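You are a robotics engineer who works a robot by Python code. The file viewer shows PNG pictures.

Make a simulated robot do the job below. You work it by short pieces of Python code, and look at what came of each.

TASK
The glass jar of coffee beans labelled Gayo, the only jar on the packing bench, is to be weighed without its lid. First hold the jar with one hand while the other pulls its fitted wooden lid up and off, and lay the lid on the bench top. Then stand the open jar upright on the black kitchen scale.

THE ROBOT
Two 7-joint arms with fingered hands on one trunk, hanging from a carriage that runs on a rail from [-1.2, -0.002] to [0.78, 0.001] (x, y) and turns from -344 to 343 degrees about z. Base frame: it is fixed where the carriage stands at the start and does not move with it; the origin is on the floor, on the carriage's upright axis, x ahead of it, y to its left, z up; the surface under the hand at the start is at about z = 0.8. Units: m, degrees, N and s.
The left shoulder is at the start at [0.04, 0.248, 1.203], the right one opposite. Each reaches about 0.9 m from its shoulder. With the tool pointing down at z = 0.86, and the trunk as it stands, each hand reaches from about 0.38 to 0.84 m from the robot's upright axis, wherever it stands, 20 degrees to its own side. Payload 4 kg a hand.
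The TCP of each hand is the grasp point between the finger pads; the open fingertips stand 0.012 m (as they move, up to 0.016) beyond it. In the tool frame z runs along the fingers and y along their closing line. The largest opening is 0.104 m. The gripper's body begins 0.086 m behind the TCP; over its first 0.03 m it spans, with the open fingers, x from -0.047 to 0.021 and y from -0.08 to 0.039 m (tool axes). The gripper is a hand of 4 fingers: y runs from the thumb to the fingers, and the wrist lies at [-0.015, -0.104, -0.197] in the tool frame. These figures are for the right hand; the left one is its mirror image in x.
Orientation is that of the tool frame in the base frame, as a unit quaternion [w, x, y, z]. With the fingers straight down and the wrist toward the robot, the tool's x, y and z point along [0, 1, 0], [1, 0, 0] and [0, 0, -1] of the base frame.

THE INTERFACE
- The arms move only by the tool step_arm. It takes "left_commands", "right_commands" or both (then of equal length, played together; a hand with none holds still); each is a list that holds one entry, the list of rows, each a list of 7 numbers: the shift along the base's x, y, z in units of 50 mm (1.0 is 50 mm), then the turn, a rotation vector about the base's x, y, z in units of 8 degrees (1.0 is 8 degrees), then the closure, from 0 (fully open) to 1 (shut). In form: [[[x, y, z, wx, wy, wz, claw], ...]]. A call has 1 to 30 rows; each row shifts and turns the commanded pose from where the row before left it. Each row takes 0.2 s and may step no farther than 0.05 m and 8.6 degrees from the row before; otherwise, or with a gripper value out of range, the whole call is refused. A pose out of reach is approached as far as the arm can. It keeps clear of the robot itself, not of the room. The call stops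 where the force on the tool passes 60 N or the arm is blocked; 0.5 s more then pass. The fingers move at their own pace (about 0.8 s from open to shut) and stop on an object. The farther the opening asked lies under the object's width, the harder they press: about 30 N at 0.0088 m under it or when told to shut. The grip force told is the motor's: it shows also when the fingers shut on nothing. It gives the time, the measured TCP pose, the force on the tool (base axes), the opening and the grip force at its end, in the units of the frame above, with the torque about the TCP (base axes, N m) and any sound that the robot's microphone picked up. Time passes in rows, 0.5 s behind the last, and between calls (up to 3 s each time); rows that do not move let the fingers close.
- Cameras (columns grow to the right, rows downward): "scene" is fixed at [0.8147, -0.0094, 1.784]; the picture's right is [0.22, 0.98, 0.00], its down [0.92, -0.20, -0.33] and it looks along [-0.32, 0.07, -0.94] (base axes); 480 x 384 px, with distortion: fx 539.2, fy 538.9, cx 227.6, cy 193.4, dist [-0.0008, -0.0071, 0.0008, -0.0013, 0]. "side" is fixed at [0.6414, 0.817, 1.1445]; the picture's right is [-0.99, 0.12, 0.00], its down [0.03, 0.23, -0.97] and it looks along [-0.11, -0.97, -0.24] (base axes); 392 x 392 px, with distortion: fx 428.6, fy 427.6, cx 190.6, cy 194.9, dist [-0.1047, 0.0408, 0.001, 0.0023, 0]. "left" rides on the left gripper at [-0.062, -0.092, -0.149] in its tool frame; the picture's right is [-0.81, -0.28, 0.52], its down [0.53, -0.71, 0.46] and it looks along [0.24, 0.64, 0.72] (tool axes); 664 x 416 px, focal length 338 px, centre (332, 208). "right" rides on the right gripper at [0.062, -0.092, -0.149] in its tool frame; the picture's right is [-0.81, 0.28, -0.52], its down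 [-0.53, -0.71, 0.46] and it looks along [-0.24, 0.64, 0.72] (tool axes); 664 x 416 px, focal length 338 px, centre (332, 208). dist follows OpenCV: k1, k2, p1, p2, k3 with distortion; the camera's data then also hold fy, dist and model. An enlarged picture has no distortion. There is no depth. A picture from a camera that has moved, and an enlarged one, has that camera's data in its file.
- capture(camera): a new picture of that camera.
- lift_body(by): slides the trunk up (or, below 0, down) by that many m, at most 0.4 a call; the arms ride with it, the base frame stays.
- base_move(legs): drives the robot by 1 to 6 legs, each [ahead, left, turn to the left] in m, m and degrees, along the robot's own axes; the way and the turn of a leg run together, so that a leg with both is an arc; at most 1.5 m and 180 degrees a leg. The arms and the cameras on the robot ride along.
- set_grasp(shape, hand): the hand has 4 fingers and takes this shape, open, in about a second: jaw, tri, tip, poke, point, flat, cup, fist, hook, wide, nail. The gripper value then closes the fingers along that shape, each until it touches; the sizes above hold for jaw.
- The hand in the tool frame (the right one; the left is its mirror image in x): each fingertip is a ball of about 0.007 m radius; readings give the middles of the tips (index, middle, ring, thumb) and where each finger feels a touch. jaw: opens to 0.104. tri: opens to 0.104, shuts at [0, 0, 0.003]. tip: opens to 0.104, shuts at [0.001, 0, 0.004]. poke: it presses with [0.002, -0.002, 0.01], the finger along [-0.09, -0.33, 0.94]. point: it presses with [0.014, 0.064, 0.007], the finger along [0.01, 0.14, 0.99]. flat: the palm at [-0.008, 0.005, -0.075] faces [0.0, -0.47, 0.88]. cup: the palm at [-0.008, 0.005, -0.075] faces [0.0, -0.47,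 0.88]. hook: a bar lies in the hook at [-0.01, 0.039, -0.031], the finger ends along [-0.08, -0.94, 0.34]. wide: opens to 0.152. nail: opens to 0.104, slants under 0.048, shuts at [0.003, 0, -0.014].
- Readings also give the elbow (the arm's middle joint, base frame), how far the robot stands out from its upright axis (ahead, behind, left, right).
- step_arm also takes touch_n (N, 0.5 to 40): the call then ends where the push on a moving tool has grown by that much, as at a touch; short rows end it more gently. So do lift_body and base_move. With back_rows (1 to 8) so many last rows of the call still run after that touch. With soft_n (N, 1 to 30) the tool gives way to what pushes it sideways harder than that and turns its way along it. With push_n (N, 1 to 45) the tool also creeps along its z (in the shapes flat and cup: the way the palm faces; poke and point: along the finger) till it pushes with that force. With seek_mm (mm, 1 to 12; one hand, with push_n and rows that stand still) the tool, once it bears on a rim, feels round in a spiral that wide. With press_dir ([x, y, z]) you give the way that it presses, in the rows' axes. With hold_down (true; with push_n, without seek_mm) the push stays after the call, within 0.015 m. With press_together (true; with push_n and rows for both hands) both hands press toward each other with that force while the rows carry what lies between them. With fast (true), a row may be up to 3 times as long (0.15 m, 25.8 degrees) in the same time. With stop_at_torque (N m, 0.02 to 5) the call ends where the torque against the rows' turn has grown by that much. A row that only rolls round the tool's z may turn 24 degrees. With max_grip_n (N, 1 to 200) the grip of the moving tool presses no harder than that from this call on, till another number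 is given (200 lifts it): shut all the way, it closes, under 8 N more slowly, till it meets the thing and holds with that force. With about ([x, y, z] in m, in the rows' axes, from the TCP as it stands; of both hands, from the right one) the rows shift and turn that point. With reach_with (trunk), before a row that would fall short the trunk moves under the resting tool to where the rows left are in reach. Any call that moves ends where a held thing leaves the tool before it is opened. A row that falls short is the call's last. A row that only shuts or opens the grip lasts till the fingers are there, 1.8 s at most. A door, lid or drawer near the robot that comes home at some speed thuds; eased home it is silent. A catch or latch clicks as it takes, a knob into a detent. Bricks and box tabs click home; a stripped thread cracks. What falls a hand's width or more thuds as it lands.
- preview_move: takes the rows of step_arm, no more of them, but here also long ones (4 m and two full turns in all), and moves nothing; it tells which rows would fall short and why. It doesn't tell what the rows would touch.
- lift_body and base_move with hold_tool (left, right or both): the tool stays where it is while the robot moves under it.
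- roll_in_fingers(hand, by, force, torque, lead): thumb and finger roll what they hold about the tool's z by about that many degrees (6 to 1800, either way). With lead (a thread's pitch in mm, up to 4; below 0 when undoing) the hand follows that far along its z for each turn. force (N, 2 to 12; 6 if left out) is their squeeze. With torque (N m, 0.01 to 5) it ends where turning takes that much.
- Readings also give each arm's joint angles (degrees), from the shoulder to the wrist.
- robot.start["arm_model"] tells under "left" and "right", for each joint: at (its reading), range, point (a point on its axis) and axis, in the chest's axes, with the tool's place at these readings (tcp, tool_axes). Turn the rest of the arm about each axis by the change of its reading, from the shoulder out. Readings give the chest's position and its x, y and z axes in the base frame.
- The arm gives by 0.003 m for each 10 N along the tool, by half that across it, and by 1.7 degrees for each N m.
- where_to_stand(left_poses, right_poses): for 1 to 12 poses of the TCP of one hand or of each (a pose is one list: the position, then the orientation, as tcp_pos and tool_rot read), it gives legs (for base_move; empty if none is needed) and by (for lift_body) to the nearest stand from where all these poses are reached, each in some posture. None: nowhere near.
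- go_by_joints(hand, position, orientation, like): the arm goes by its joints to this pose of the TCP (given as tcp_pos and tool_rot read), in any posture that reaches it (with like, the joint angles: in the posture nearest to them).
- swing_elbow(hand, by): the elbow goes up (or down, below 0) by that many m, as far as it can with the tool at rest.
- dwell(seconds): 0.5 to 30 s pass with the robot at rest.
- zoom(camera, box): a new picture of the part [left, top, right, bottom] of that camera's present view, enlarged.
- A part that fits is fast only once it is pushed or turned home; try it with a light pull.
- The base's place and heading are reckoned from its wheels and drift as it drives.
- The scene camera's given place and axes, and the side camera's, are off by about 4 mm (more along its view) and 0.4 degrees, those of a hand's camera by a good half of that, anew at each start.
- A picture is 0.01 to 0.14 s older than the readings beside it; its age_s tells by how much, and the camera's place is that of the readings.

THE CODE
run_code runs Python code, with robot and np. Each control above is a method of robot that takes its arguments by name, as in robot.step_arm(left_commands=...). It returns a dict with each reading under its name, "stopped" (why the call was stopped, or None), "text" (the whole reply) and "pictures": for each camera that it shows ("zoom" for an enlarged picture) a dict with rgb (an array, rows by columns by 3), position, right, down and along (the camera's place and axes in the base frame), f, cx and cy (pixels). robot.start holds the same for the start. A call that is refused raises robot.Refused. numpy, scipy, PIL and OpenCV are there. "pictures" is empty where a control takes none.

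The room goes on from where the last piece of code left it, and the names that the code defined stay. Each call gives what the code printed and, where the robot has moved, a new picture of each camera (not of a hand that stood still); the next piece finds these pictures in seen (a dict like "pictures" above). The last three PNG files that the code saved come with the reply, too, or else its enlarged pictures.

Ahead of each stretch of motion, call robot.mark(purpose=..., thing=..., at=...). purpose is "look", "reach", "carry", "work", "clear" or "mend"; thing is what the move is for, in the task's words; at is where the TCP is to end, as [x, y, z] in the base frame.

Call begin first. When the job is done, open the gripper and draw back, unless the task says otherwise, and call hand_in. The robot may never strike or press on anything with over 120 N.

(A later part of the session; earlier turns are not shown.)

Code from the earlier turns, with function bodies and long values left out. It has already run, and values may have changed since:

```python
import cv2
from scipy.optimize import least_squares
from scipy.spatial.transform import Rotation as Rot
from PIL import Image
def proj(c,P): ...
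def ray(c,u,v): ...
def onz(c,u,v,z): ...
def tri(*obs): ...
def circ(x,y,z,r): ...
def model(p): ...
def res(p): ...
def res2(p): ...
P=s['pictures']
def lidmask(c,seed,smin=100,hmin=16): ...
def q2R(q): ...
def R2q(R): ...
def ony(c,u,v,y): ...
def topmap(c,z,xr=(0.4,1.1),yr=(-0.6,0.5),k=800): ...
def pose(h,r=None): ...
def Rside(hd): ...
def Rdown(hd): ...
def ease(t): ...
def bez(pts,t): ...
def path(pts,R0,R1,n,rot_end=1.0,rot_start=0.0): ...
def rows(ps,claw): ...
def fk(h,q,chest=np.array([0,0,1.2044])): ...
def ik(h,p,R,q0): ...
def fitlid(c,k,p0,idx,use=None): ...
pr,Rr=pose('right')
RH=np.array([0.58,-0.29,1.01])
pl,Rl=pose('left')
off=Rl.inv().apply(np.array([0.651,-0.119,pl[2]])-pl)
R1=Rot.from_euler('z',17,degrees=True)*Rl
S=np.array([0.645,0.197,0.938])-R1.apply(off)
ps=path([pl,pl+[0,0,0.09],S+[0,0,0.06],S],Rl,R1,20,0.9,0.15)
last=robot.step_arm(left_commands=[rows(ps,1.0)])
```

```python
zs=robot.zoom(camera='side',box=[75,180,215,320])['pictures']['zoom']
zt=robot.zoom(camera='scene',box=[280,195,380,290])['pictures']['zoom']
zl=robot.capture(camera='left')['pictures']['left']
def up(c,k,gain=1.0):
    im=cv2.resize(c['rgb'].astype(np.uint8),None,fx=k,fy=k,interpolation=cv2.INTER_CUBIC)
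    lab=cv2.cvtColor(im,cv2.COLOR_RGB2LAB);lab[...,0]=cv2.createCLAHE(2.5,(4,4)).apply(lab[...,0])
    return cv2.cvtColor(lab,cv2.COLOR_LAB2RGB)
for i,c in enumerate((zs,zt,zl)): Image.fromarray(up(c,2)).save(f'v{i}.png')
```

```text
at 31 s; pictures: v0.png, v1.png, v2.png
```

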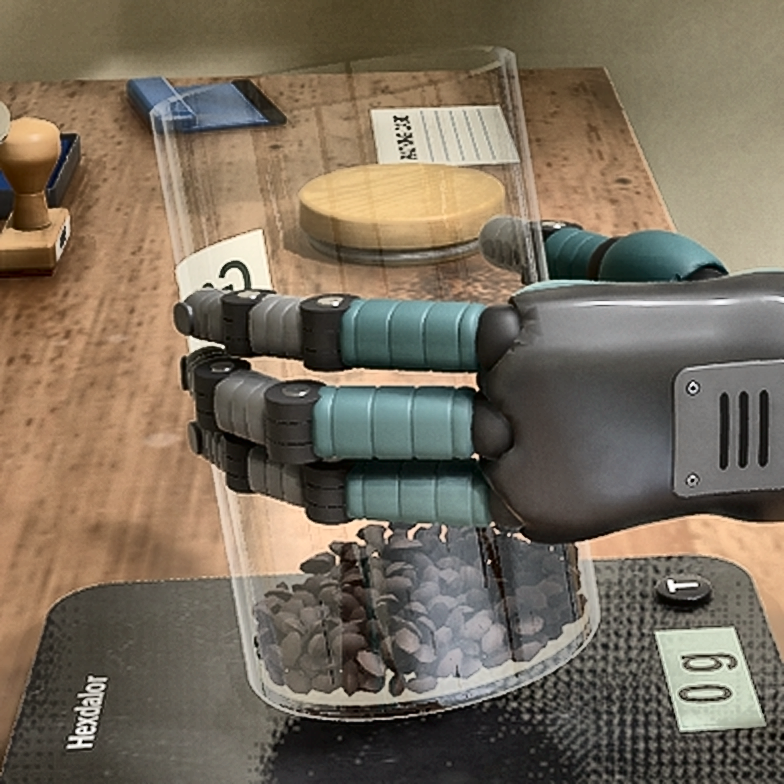

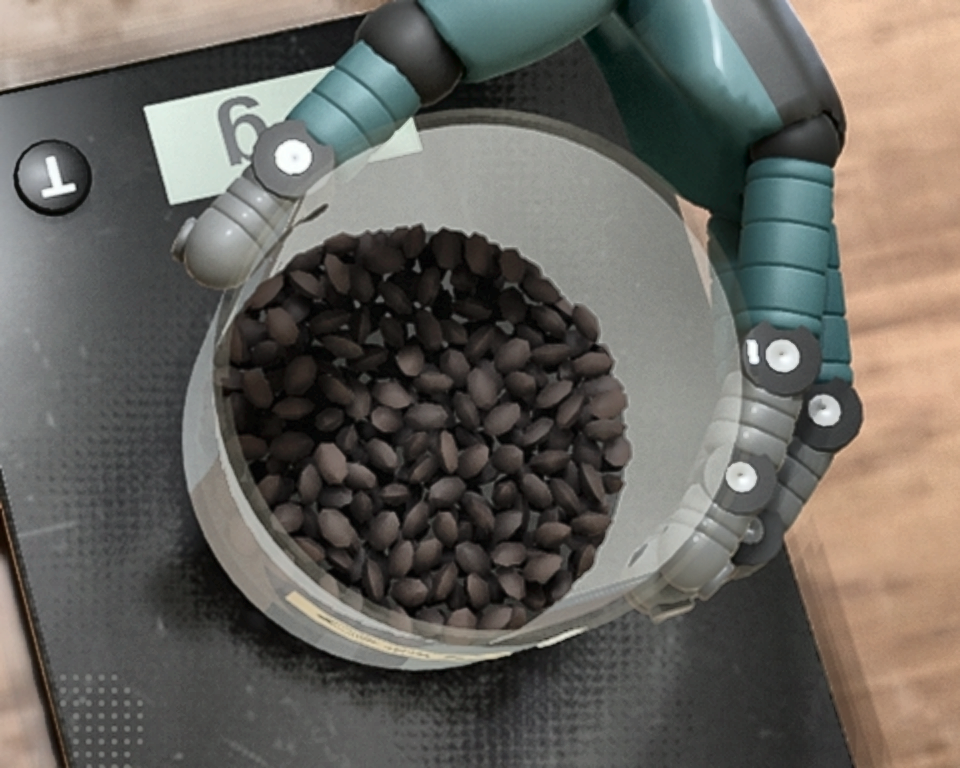

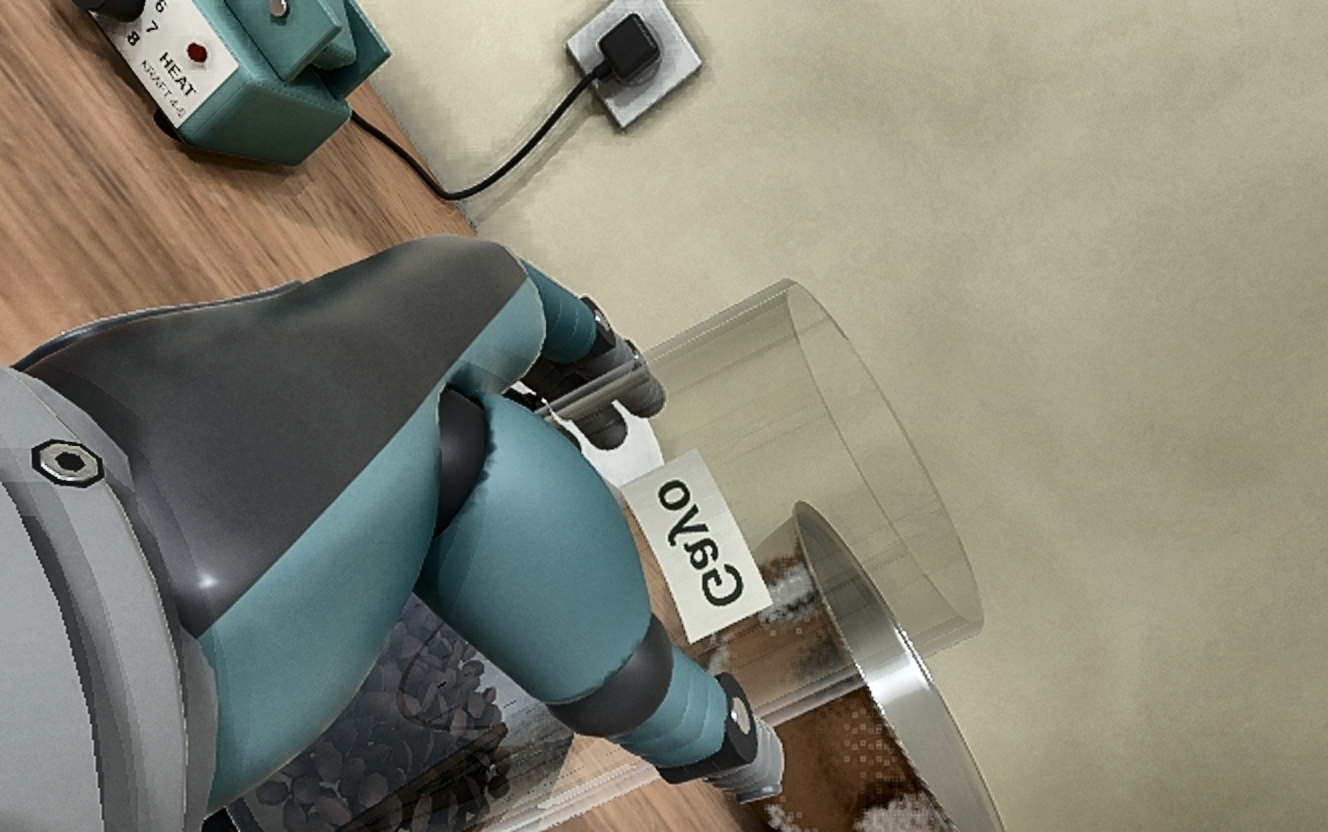

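```python
tt=np.linspace(0,2*np.pi,720,endpoint=False)
def jar(p,R=0.048,H=0.166):
    c=np.array(p[:3]);Rj=Rot.from_rotvec([p[3],p[4],0])
    ring=np.c_[R*np.cos(tt),R*np.sin(tt),0*tt]
    return c+Rj.apply(ring+[0,0,H/2]),c+Rj.apply(ring-[0,0,H/2])
obs=[(zs,dict(h=[(151,118),(176,270),(214,480),(247,680),(516,56),(546,270),(599,610),(270,708),(330,722),(400,718),(480,700),(550,672),(590,640),(400,52),(480,45)],t=[]),4),
     (zt,dict(h=[(183,430),(195,510),(240,590),(320,650),(410,670)],t=[(480,109),(560,119),(640,157),(700,215),(215,380),(222,310),(640,605)]),7),
     (zl,dict(h=[(650,350),(785,279),(975,635),(780,725)],t=[(830,315),(880,390),(930,480),(965,560),(983,615),(840,460),(890,555)]),2.5)]
def fitjar(obs,p0):
    def f(p):
        T,B=jar(p);o=[]
        for i,(c,d,sg) in enumerate(obs):
            k=np.linalg.norm(p[:3]-c['position'])/c['f']*1000
            of=p[5+2*i:7+2*i]
            qt=proj(c,T)+of;qb=proj(c,B)+of
            from scipy.spatial import ConvexHull
            eq=ConvexHull(np.r_[qt,qb]).equations
            for u in d['h']: o.append((eq[:,:2]@(np.array(u)/2-0.25)+eq[:,2]).max()*k/0.6)
            eq=ConvexHull(qt).equations
            for u in d['t']: o.append((eq[:,:2]@(np.array(u)/2-0.25)+eq[:,2]).max()*k/0.6)
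            o+=list(of*k/sg)
        return np.array(o)
    return least_squares(f,list(p0)+[0]*(2*len(obs)),x_scale=[.001]*3+[.01]*2+[1]*(2*len(obs)),loss='soft_l1')
r=fitjar(obs,[0.645,0.197,0.92,0,0.1]);pj=r.x
print(np.round(pj[:3],4),np.degrees(pj[3:5]),pj[5:],np.round(r.fun,1))
pl,Rl=pose('left')
ax=Rot.from_rotvec([pj[3],pj[4],0]).apply([0,0,1]);print('axis',ax,'tool',Rl.inv().apply(ax),'centre in tool',Rl.inv().apply(pj[:3]-pl))
T,B=jar(pj);print('lowest',B[B[:,2].argmin()],B.mean(0))
for i,(c,d,sg) in enumerate(obs):
    im=up(c,2)
    for u,v in (proj(c,np.r_[T[::4],B[::4]])+pj[5+2*i:7+2*i]+0.25)*2: cv2.circle(im,(int(round(u)),int(round(v))),1,(255,0,0),-1)
    Image.fromarray(im).save(f'v{i}.png')
```

```text
[0.6412 0.1994 0.922 ] [6.73833004 6.64369663] [ -5.33712665  11.1459611  -16.59583479   3.41919021 -16.24379528
  12.26231478] [ 3.7  3.2  1.   0.4  1.8  2.1  5.  -0.4  0.1 -0.6 -1.4 -1.1  0.8 -4.2
 -3.1 -0.7  1.6  1.   0.  -0.2  0.2  0.5 -0.6  0.6  1.7  2.2  1.6  0.6
  7.5 -1.   0.2 -0.1  0.5 -0.4  0.9  1.2 -0.1 -0.5 -0.8  0.4 -0.5  2.4
 -3.6  2.7]
axis [ 0.11542796 -0.11707213  0.98639267] tool [-0.98634575  0.00352185  0.16465009] centre in tool [ 0.01688651  0.00073402 -0.00715052]
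lowest [0.66483095 0.17530749 0.83224515] [0.63164587 0.20907841 0.84013665]
at 31 s; pictures: v0.png, v1.png, v2.png
```

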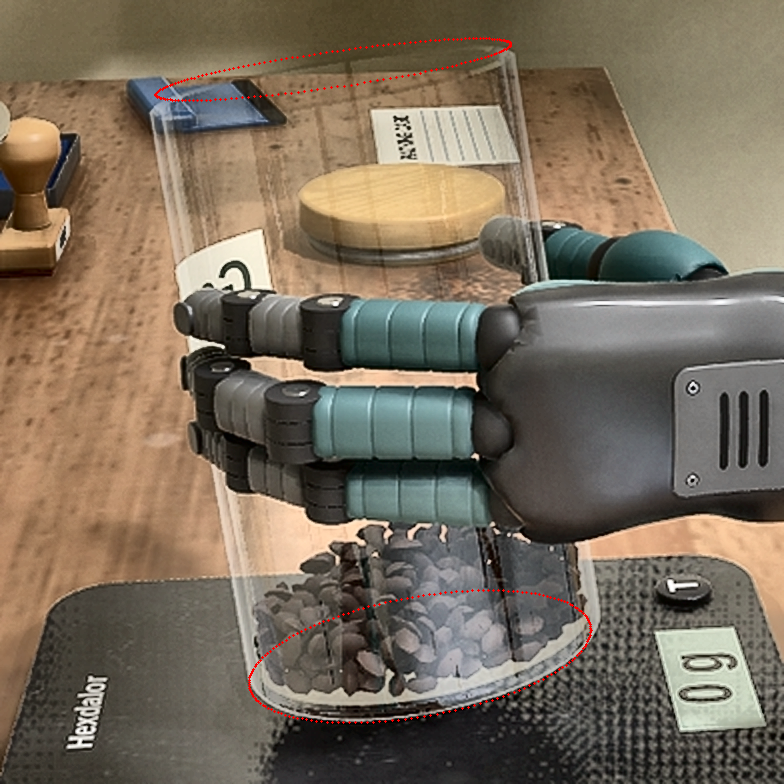

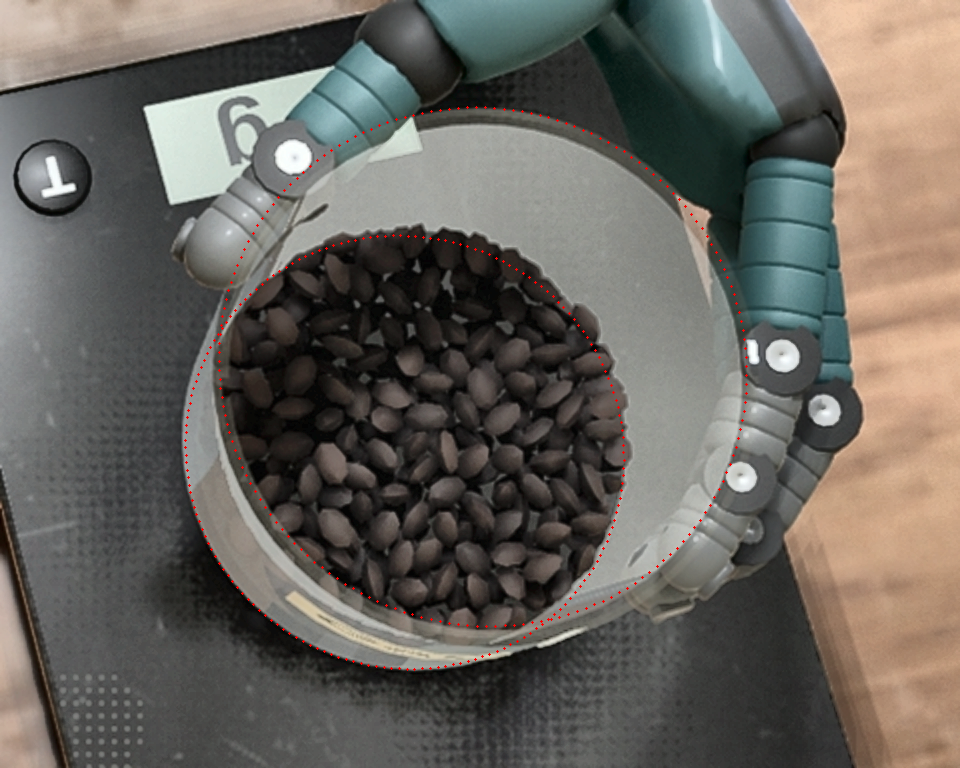

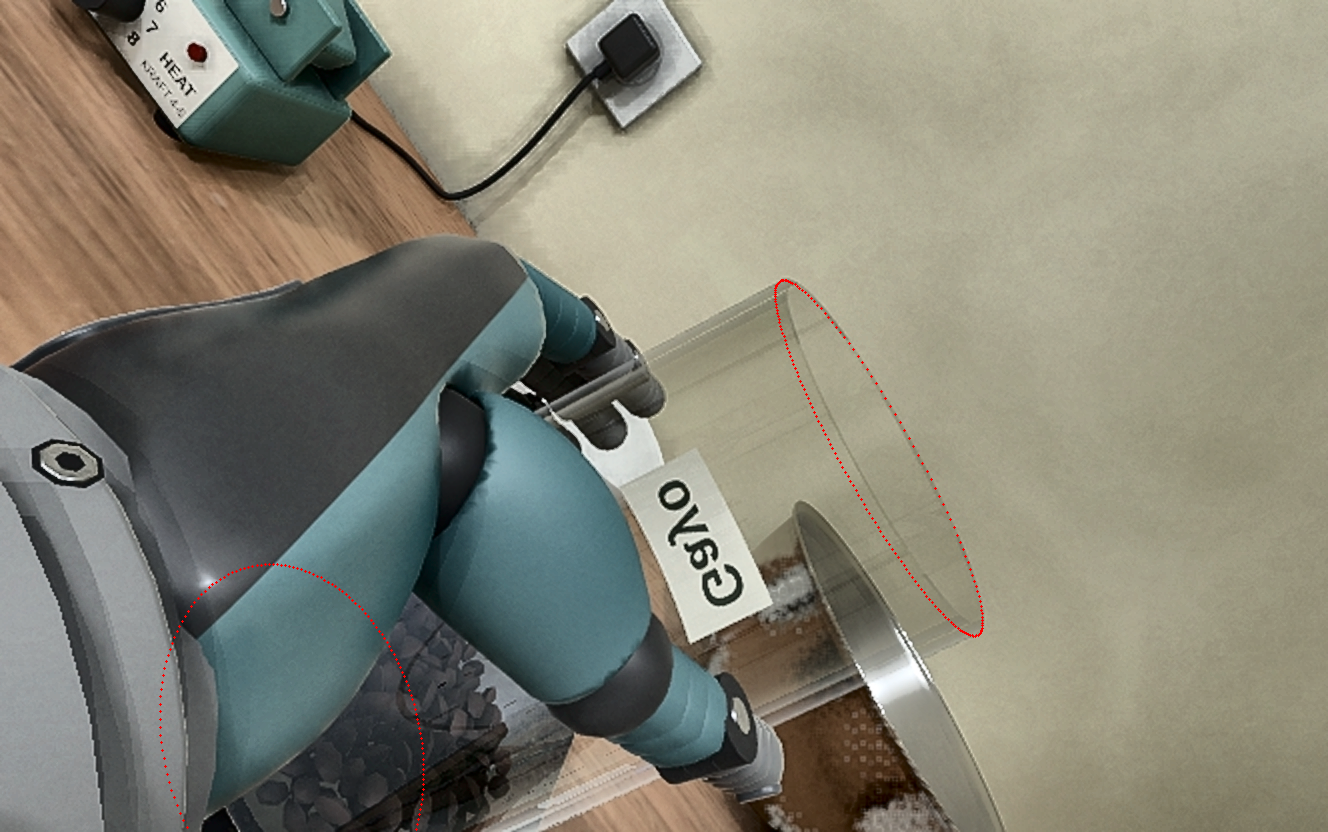

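```python
best=None
for R_ in (0.048,0.0485,0.049,0.0495):
    for H_ in (0.160,0.163,0.166):
        jar.__defaults__=(R_,H_)
        r=fitjar(obs,pj[:5])
        if best is None or r.cost<best[0]: best=(r.cost,R_,H_,r.x)
print(best[:3],np.round(best[3][:3],4),np.degrees(best[3][3:5]))
jar.__defaults__=best[1:3];pj=best[3]
tilt=np.degrees(np.linalg.norm(pj[3:5]));assert 7<tilt<12
Rc=Rot.from_rotvec([-pj[3],-pj[4],0])
Bc=jar(pj)[1].mean(0);Bt=np.array([0.642,0.198,Bc[2]-0.006])
n=6;ps=[]
for i in range(n+1):
    e=ease(i/n);Ri=Rot.from_rotvec(Rc.as_rotvec()*e)
    ps.append((Bc+(Bt-Bc)*e+Ri.apply(pl-Bc),Ri*Rl))
pv=robot.preview_move(left_commands=[rows(ps,1.0)])['text'];print(pv,ps[-1][0])
assert 'every row is in reach' in pv
robot.mark(purpose='carry',thing='open glass jar onto the black kitchen scale',at=[float(ps[-1][0][0]),float(ps[-1][0][1]),0.92])
last=robot.step_arm(left_commands=[rows(ps,1.0)])
print(last['text'])
zs=robot.zoom(camera='side',box=[75,180,215,320])['pictures']['zoom']
zt=robot.zoom(camera='scene',box=[280,195,380,290])['pictures']['zoom']
zl=robot.capture(camera='left')['pictures']['left']
for i,c in enumerate((zs,zt,zl)): Image.fromarray(up(c,2)).save(f'v{i}.png')
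```

```text
(np.float64(10.192025889358305), 0.0495, 0.163) [0.6447 0.197  0.9207] [6.79159164 7.36886193]
every row is in reach
left fingertips at the last pose, as now bent (base frame): [[0.686, 0.232, 0.939], [0.687, 0.228, 0.923], [0.688, 0.229, 0.907], [0.605, 0.158, 0.932]] [0.64042166 0.19673625 0.93437196]
clock: 33.7
left_tcp_pos: [0.6411, 0.1959, 0.9345]
left_tool_rot: [0.702, 0.266, 0.585, -0.306]
left_ft_force: [-0.5, 0.6, -4.6]
left_ft_torque: [-0.01, -0.03, -0.01]
left_grip_width: 0.0913
left_finger_force: 30.2
left_shape: wide
left_fingertips: [[-0.0046, 0.0557, 0.003], [0.0118, 0.0537, 0.0039], [0.0282, 0.0534, 0.0004], [0.0, -0.0535, 0.0032]]
left_touch: [[-0.0052, 0.0517, 0.0006], [0.012, 0.0504, 0.0035], [0.0289, 0.0497, -0.0037], [-0.0011, -0.0443, -0.019]]
left_joint angles: [3.0, 12.4, -7.9, 92.8, -13.0, 5.1, 121.3]
left_elbow: [0.0866, 0.3119, 0.8883]
right_tcp_pos: [0.5785, -0.2891, 1.0089]
right_tool_rot: [-0.001, 0.707, 0.707, 0.0]
right_ft_force: [0.3, 0.3, -0.1]
right_ft_torque: [-0.02, 0.02, 0.01]
right_grip_width: 0.1255
right_finger_force: 0.0
right_shape: wide
right_fingertips: [[0.0064, 0.0685, -0.0049], [-0.0114, 0.0694, -0.0032], [-0.0269, 0.0694, -0.0057], [0.0002, -0.0699, -0.0043]]
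right_joint angles: [62.9, 61.7, -57.5, 110.2, -124.6, 75.0, -135.4]
right_elbow: [0.2054, -0.5223, 1.1389]
left joints allow a turn about the tool's z of: [360.0, -200.0]
trunk travel left (down, up): [-0.326, 0.437]
robot x, y, heading: [-0.0012, 0.0013, 0.2]
stands out: [0.697, 0.094, 0.376, 0.601]
chest position: [0.0002, 0.0002, 1.2049]
chest axes: [[1.0, 0.0, -0.0003], [0.0, 1.0, -0.0001], [0.0003, 0.0001, 1.0]]
at 34 s; pictures: scene, left, side, v0.png, v1.png, v2.png
```

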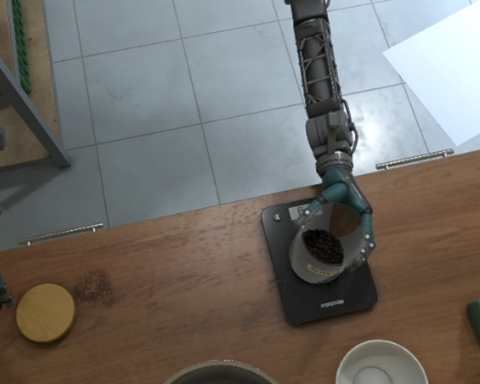

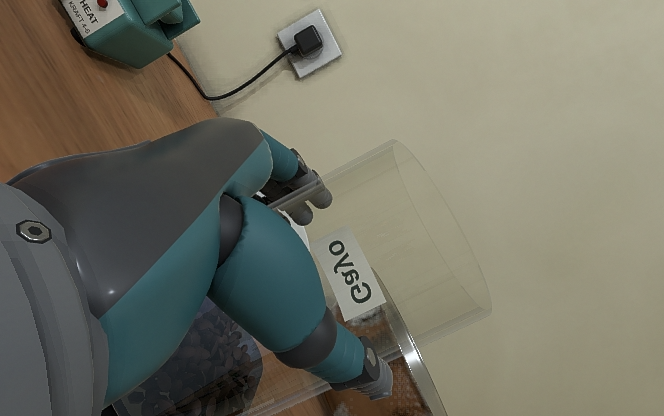

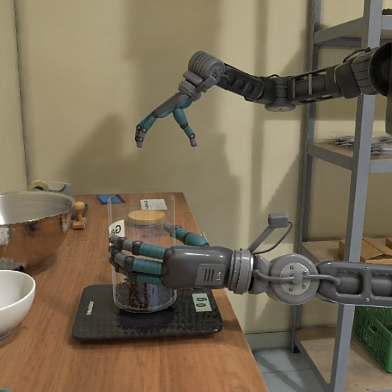

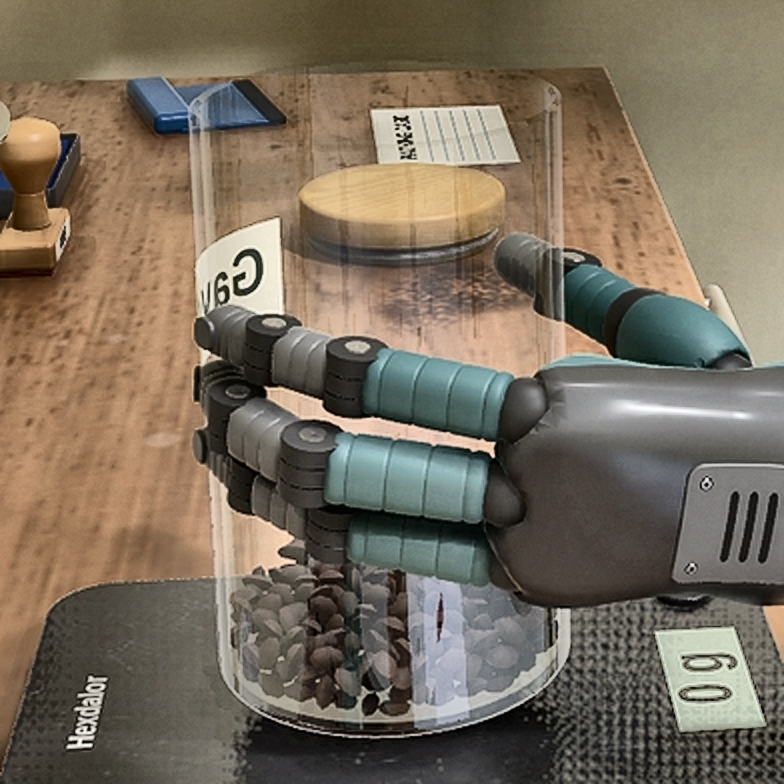

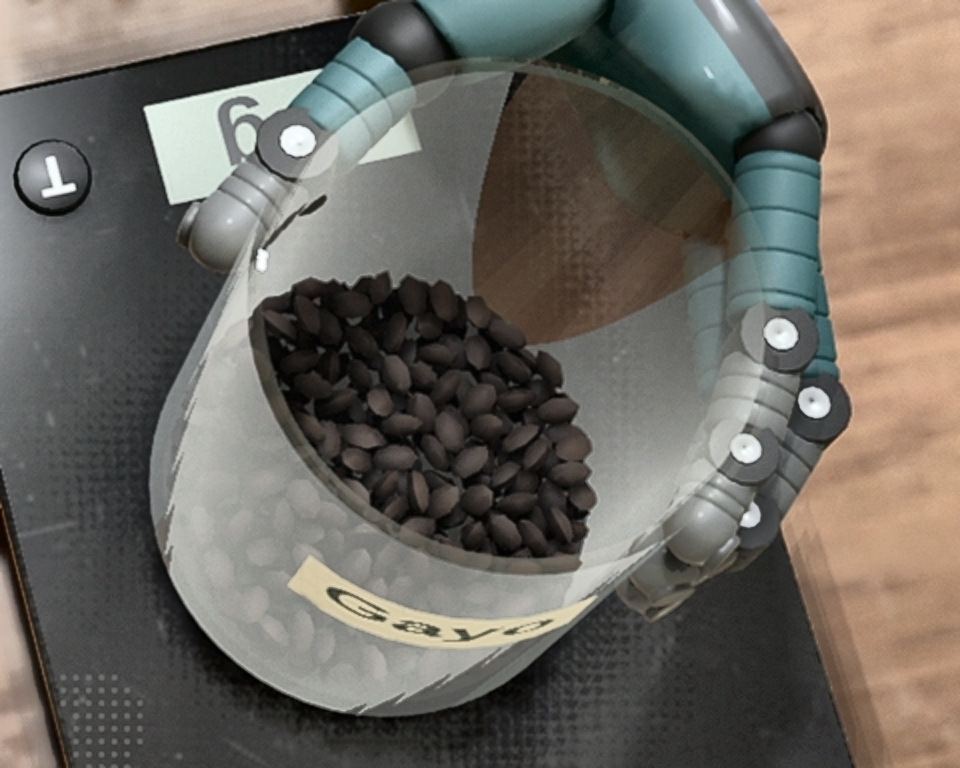

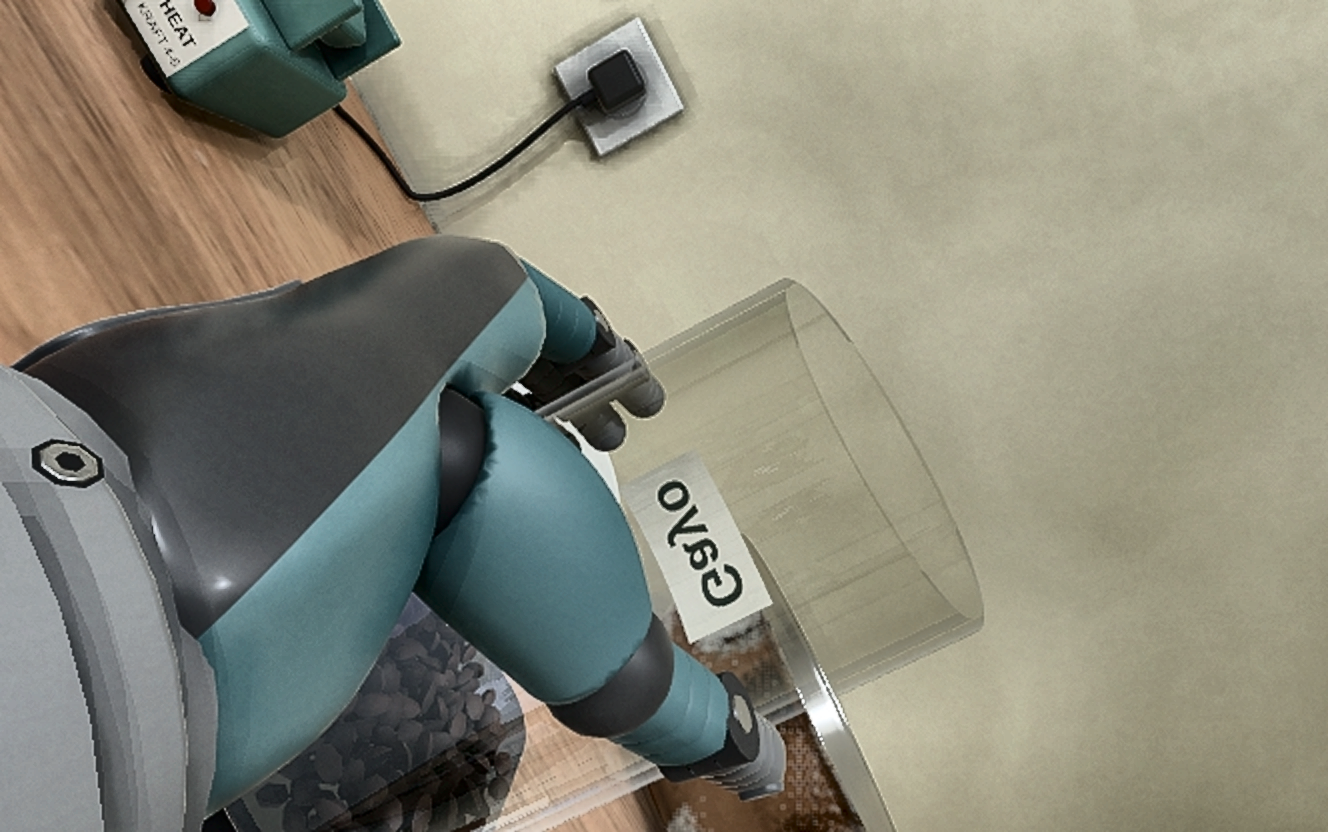

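```python
last=robot.step_arm(left_commands=[[[0,0,-d/50,0,0,0,1.0] for d in [2,2,2]+[1.5]*12]],touch_n=5)
print(last['text'])
zs=robot.zoom(camera='side',box=[75,185,225,335])['pictures']['zoom']
zt=robot.zoom(camera='scene',box=[255,185,395,325])['pictures']['zoom']
```

```text
clock: 36.1
left_tcp_pos: [0.6427, 0.1955, 0.9241]
left_tool_rot: [0.702, 0.268, 0.584, -0.306]
left_ft_force: [0.5, -0.1, -2.6]
left_ft_torque: [0.07, -0.07, 0.02]
left_grip_width: 0.0913
left_finger_force: 29.7
left_shape: wide
left_fingertips: [[-0.0064, 0.0565, 0.0027], [0.0113, 0.0539, 0.0048], [0.0282, 0.0534, 0.0004], [0.0, -0.0535, 0.0032]]
left_touch: [[-0.0061, 0.0531, 0.0009], [0.011, 0.0495, 0.0048], [0.0283, 0.051, -0.0027], [-0.0007, -0.0438, -0.0181]]
left_joint angles: [3.0, 11.7, -7.6, 91.1, -13.0, 6.8, 120.5]
left_elbow: [0.0854, 0.3102, 0.8881]
right_tcp_pos: [0.5788, -0.2891, 1.009]
right_tool_rot: [-0.001, 0.707, 0.707, 0.0]
right_ft_force: [0.3, 0.4, 0.5]
right_ft_torque: [0.02, -0.02, 0.03]
right_grip_width: 0.1255
right_finger_force: 0.1
right_shape: wide
right_fingertips: [[0.0064, 0.0685, -0.0049], [-0.0114, 0.0694, -0.0032], [-0.0269, 0.0694, -0.0057], [0.0002, -0.0699, -0.0043]]
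right_joint angles: [62.9, 61.7, -57.5, 110.2, -124.6, 75.0, -135.4]
right_elbow: [0.2054, -0.5223, 1.1389]
left joints allow a turn about the tool's z of: [360.0, -200.0]
trunk travel left (down, up): [-0.326, 0.437]
robot x, y, heading: [-0.0012, 0.0013, 0.2]
stands out: [0.697, 0.094, 0.371, 0.601]
chest position: [0.0004, 0.0002, 1.2049]
chest axes: [[1.0, 0.0, -0.0001], [0.0, 1.0, -0.0001], [0.0001, 0.0001, 1.0]]
stopped in row 9 (left hand): the force on the tool changed by as much as was asked; the commanded pose now lies on the row's line, as far along as the tool got
at 36 s; pictures: scene, left, side, 061_zoom.png, 062_zoom.png
```

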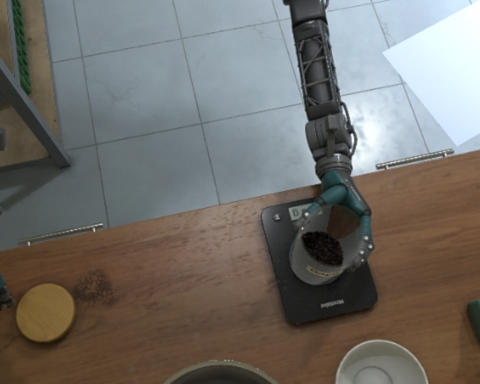

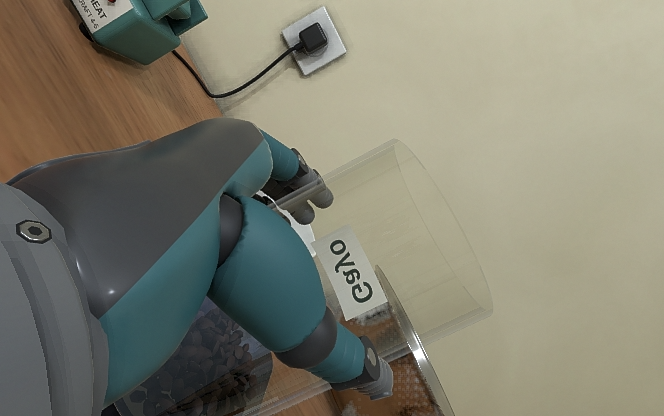

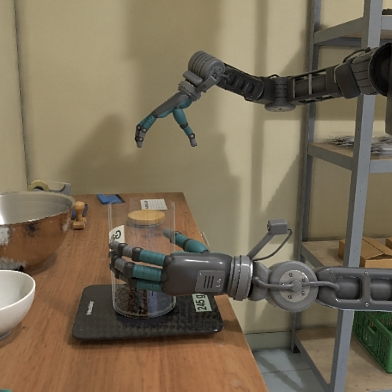

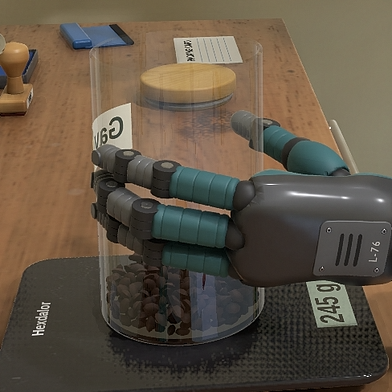

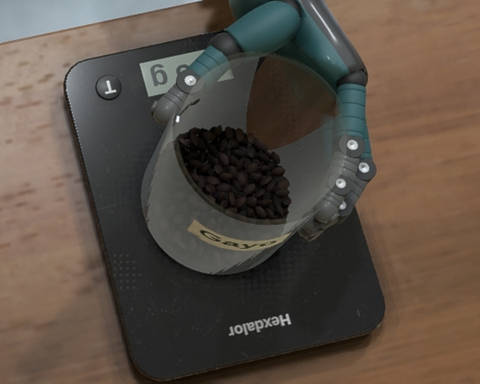

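```python
pl,Rl=pose('left')
zh=Rl.apply([0,0,1]);zh[2]=0;zh/=np.linalg.norm(zh)
E=pl-0.13*zh+[0,0,0.08]
ps=path([pl,pl-0.11*zh+[0,0,0.005],E],Rl,Rl,11)
rw=[[0,0,-0.012,0,0,0,0.42],[0,0,0,0,0,0,0.33],[0,0,0,0,0,0,0.08]]+rows(ps,0.0)
pv=robot.preview_move(left_commands=[rw])['text'];print(pv)
assert 'every row is in reach' in pv
robot.mark(purpose='clear',thing='open glass jar on the black kitchen scale',at=[float(x) for x in E])
last=robot.step_arm(left_commands=[rw])
print(last['text'])
zs=robot.zoom(camera='side',box=[60,180,235,355])['pictures']['zoom']
zt=robot.zoom(camera='scene',box=[255,185,395,325])['pictures']['zoom']
zu=robot.zoom(camera='scene',box=[0,220,260,384])['pictures']['zoom']
```

```text
every row is in reach
left fingertips at the last pose, as now bent (base frame): [[0.599, 0.329, 1.009], [0.601, 0.324, 0.993], [0.6, 0.325, 0.975], [0.518, 0.255, 1.001]]
clock: 40.7
left_tcp_pos: [0.5563, 0.2935, 1.0014]
left_tool_rot: [0.703, 0.267, 0.584, -0.305]
left_ft_force: [-0.1, 0.5, -0.5]
left_ft_torque: [0.04, 0.01, -0.04]
left_grip_width: 0.1518
left_finger_force: 0.1
left_shape: wide
left_fingertips: [[-0.0062, 0.0823, -0.0135], [0.0113, 0.0832, -0.013], [0.0279, 0.0838, -0.017], [0.0008, -0.0837, -0.015]]
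left_joint angles: [-14.1, 30.5, 2.4, 114.5, -2.2, 0.5, 128.1]
left_elbow: [0.0048, 0.415, 0.9264]
right_tcp_pos: [0.5789, -0.2889, 1.0091]
right_tool_rot: [-0.001, 0.707, 0.707, 0.0]
right_ft_force: [0.4, -1.1, -0.1]
right_ft_torque: [0.04, 0.03, -0.04]
right_grip_width: 0.1255
right_finger_force: 0.0
right_shape: wide
right_fingertips: [[0.0064, 0.0685, -0.0049], [-0.0114, 0.0694, -0.0032], [-0.0269, 0.0694, -0.0057], [0.0002, -0.0699, -0.0043]]
right_joint angles: [62.9, 61.7, -57.5, 110.2, -124.6, 75.0, -135.4]
right_elbow: [0.2054, -0.5223, 1.1389]
left joints allow a turn about the tool's z of: [360.0, -60.0]
trunk travel left (down, up): [-0.326, 0.437]
robot x, y, heading: [-0.0012, 0.0013, 0.2]
stands out: [0.663, 0.094, 0.486, 0.601]
chest position: [0.0005, 0.0003, 1.2049]
chest axes: [[1.0, 0.0, 0.0], [0.0, 1.0, 0.0], [0.0, 0.0, 1.0]]
at 41 s; pictures: scene, left, side, 066_zoom.png, 067_zoom.png, 068_zoom.png
```

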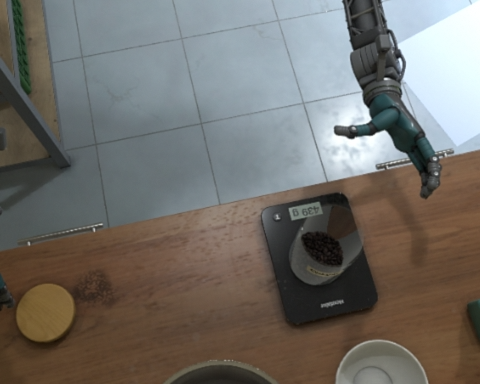

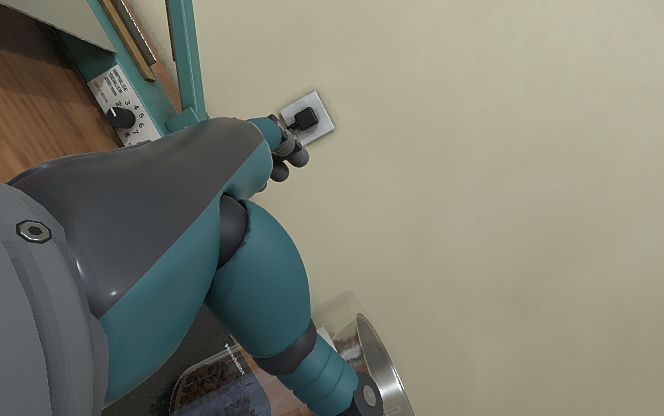

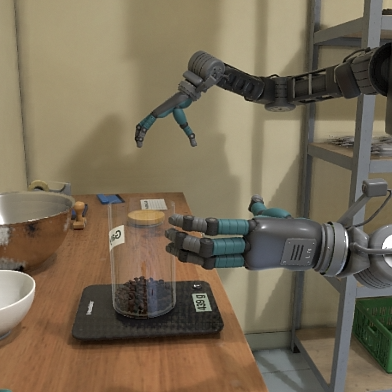

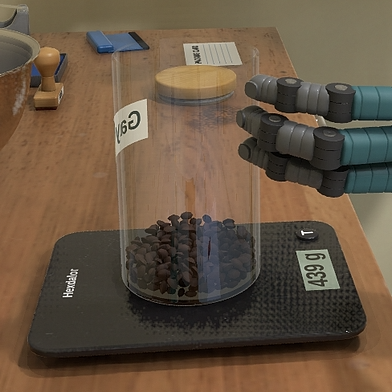

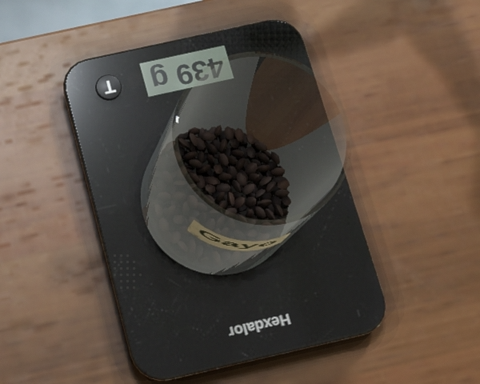

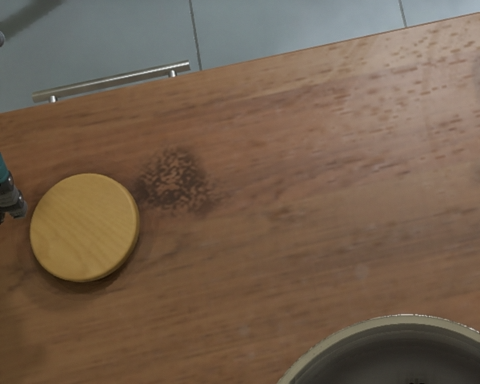

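Request:
hand_in()

```text
Handed in.
```

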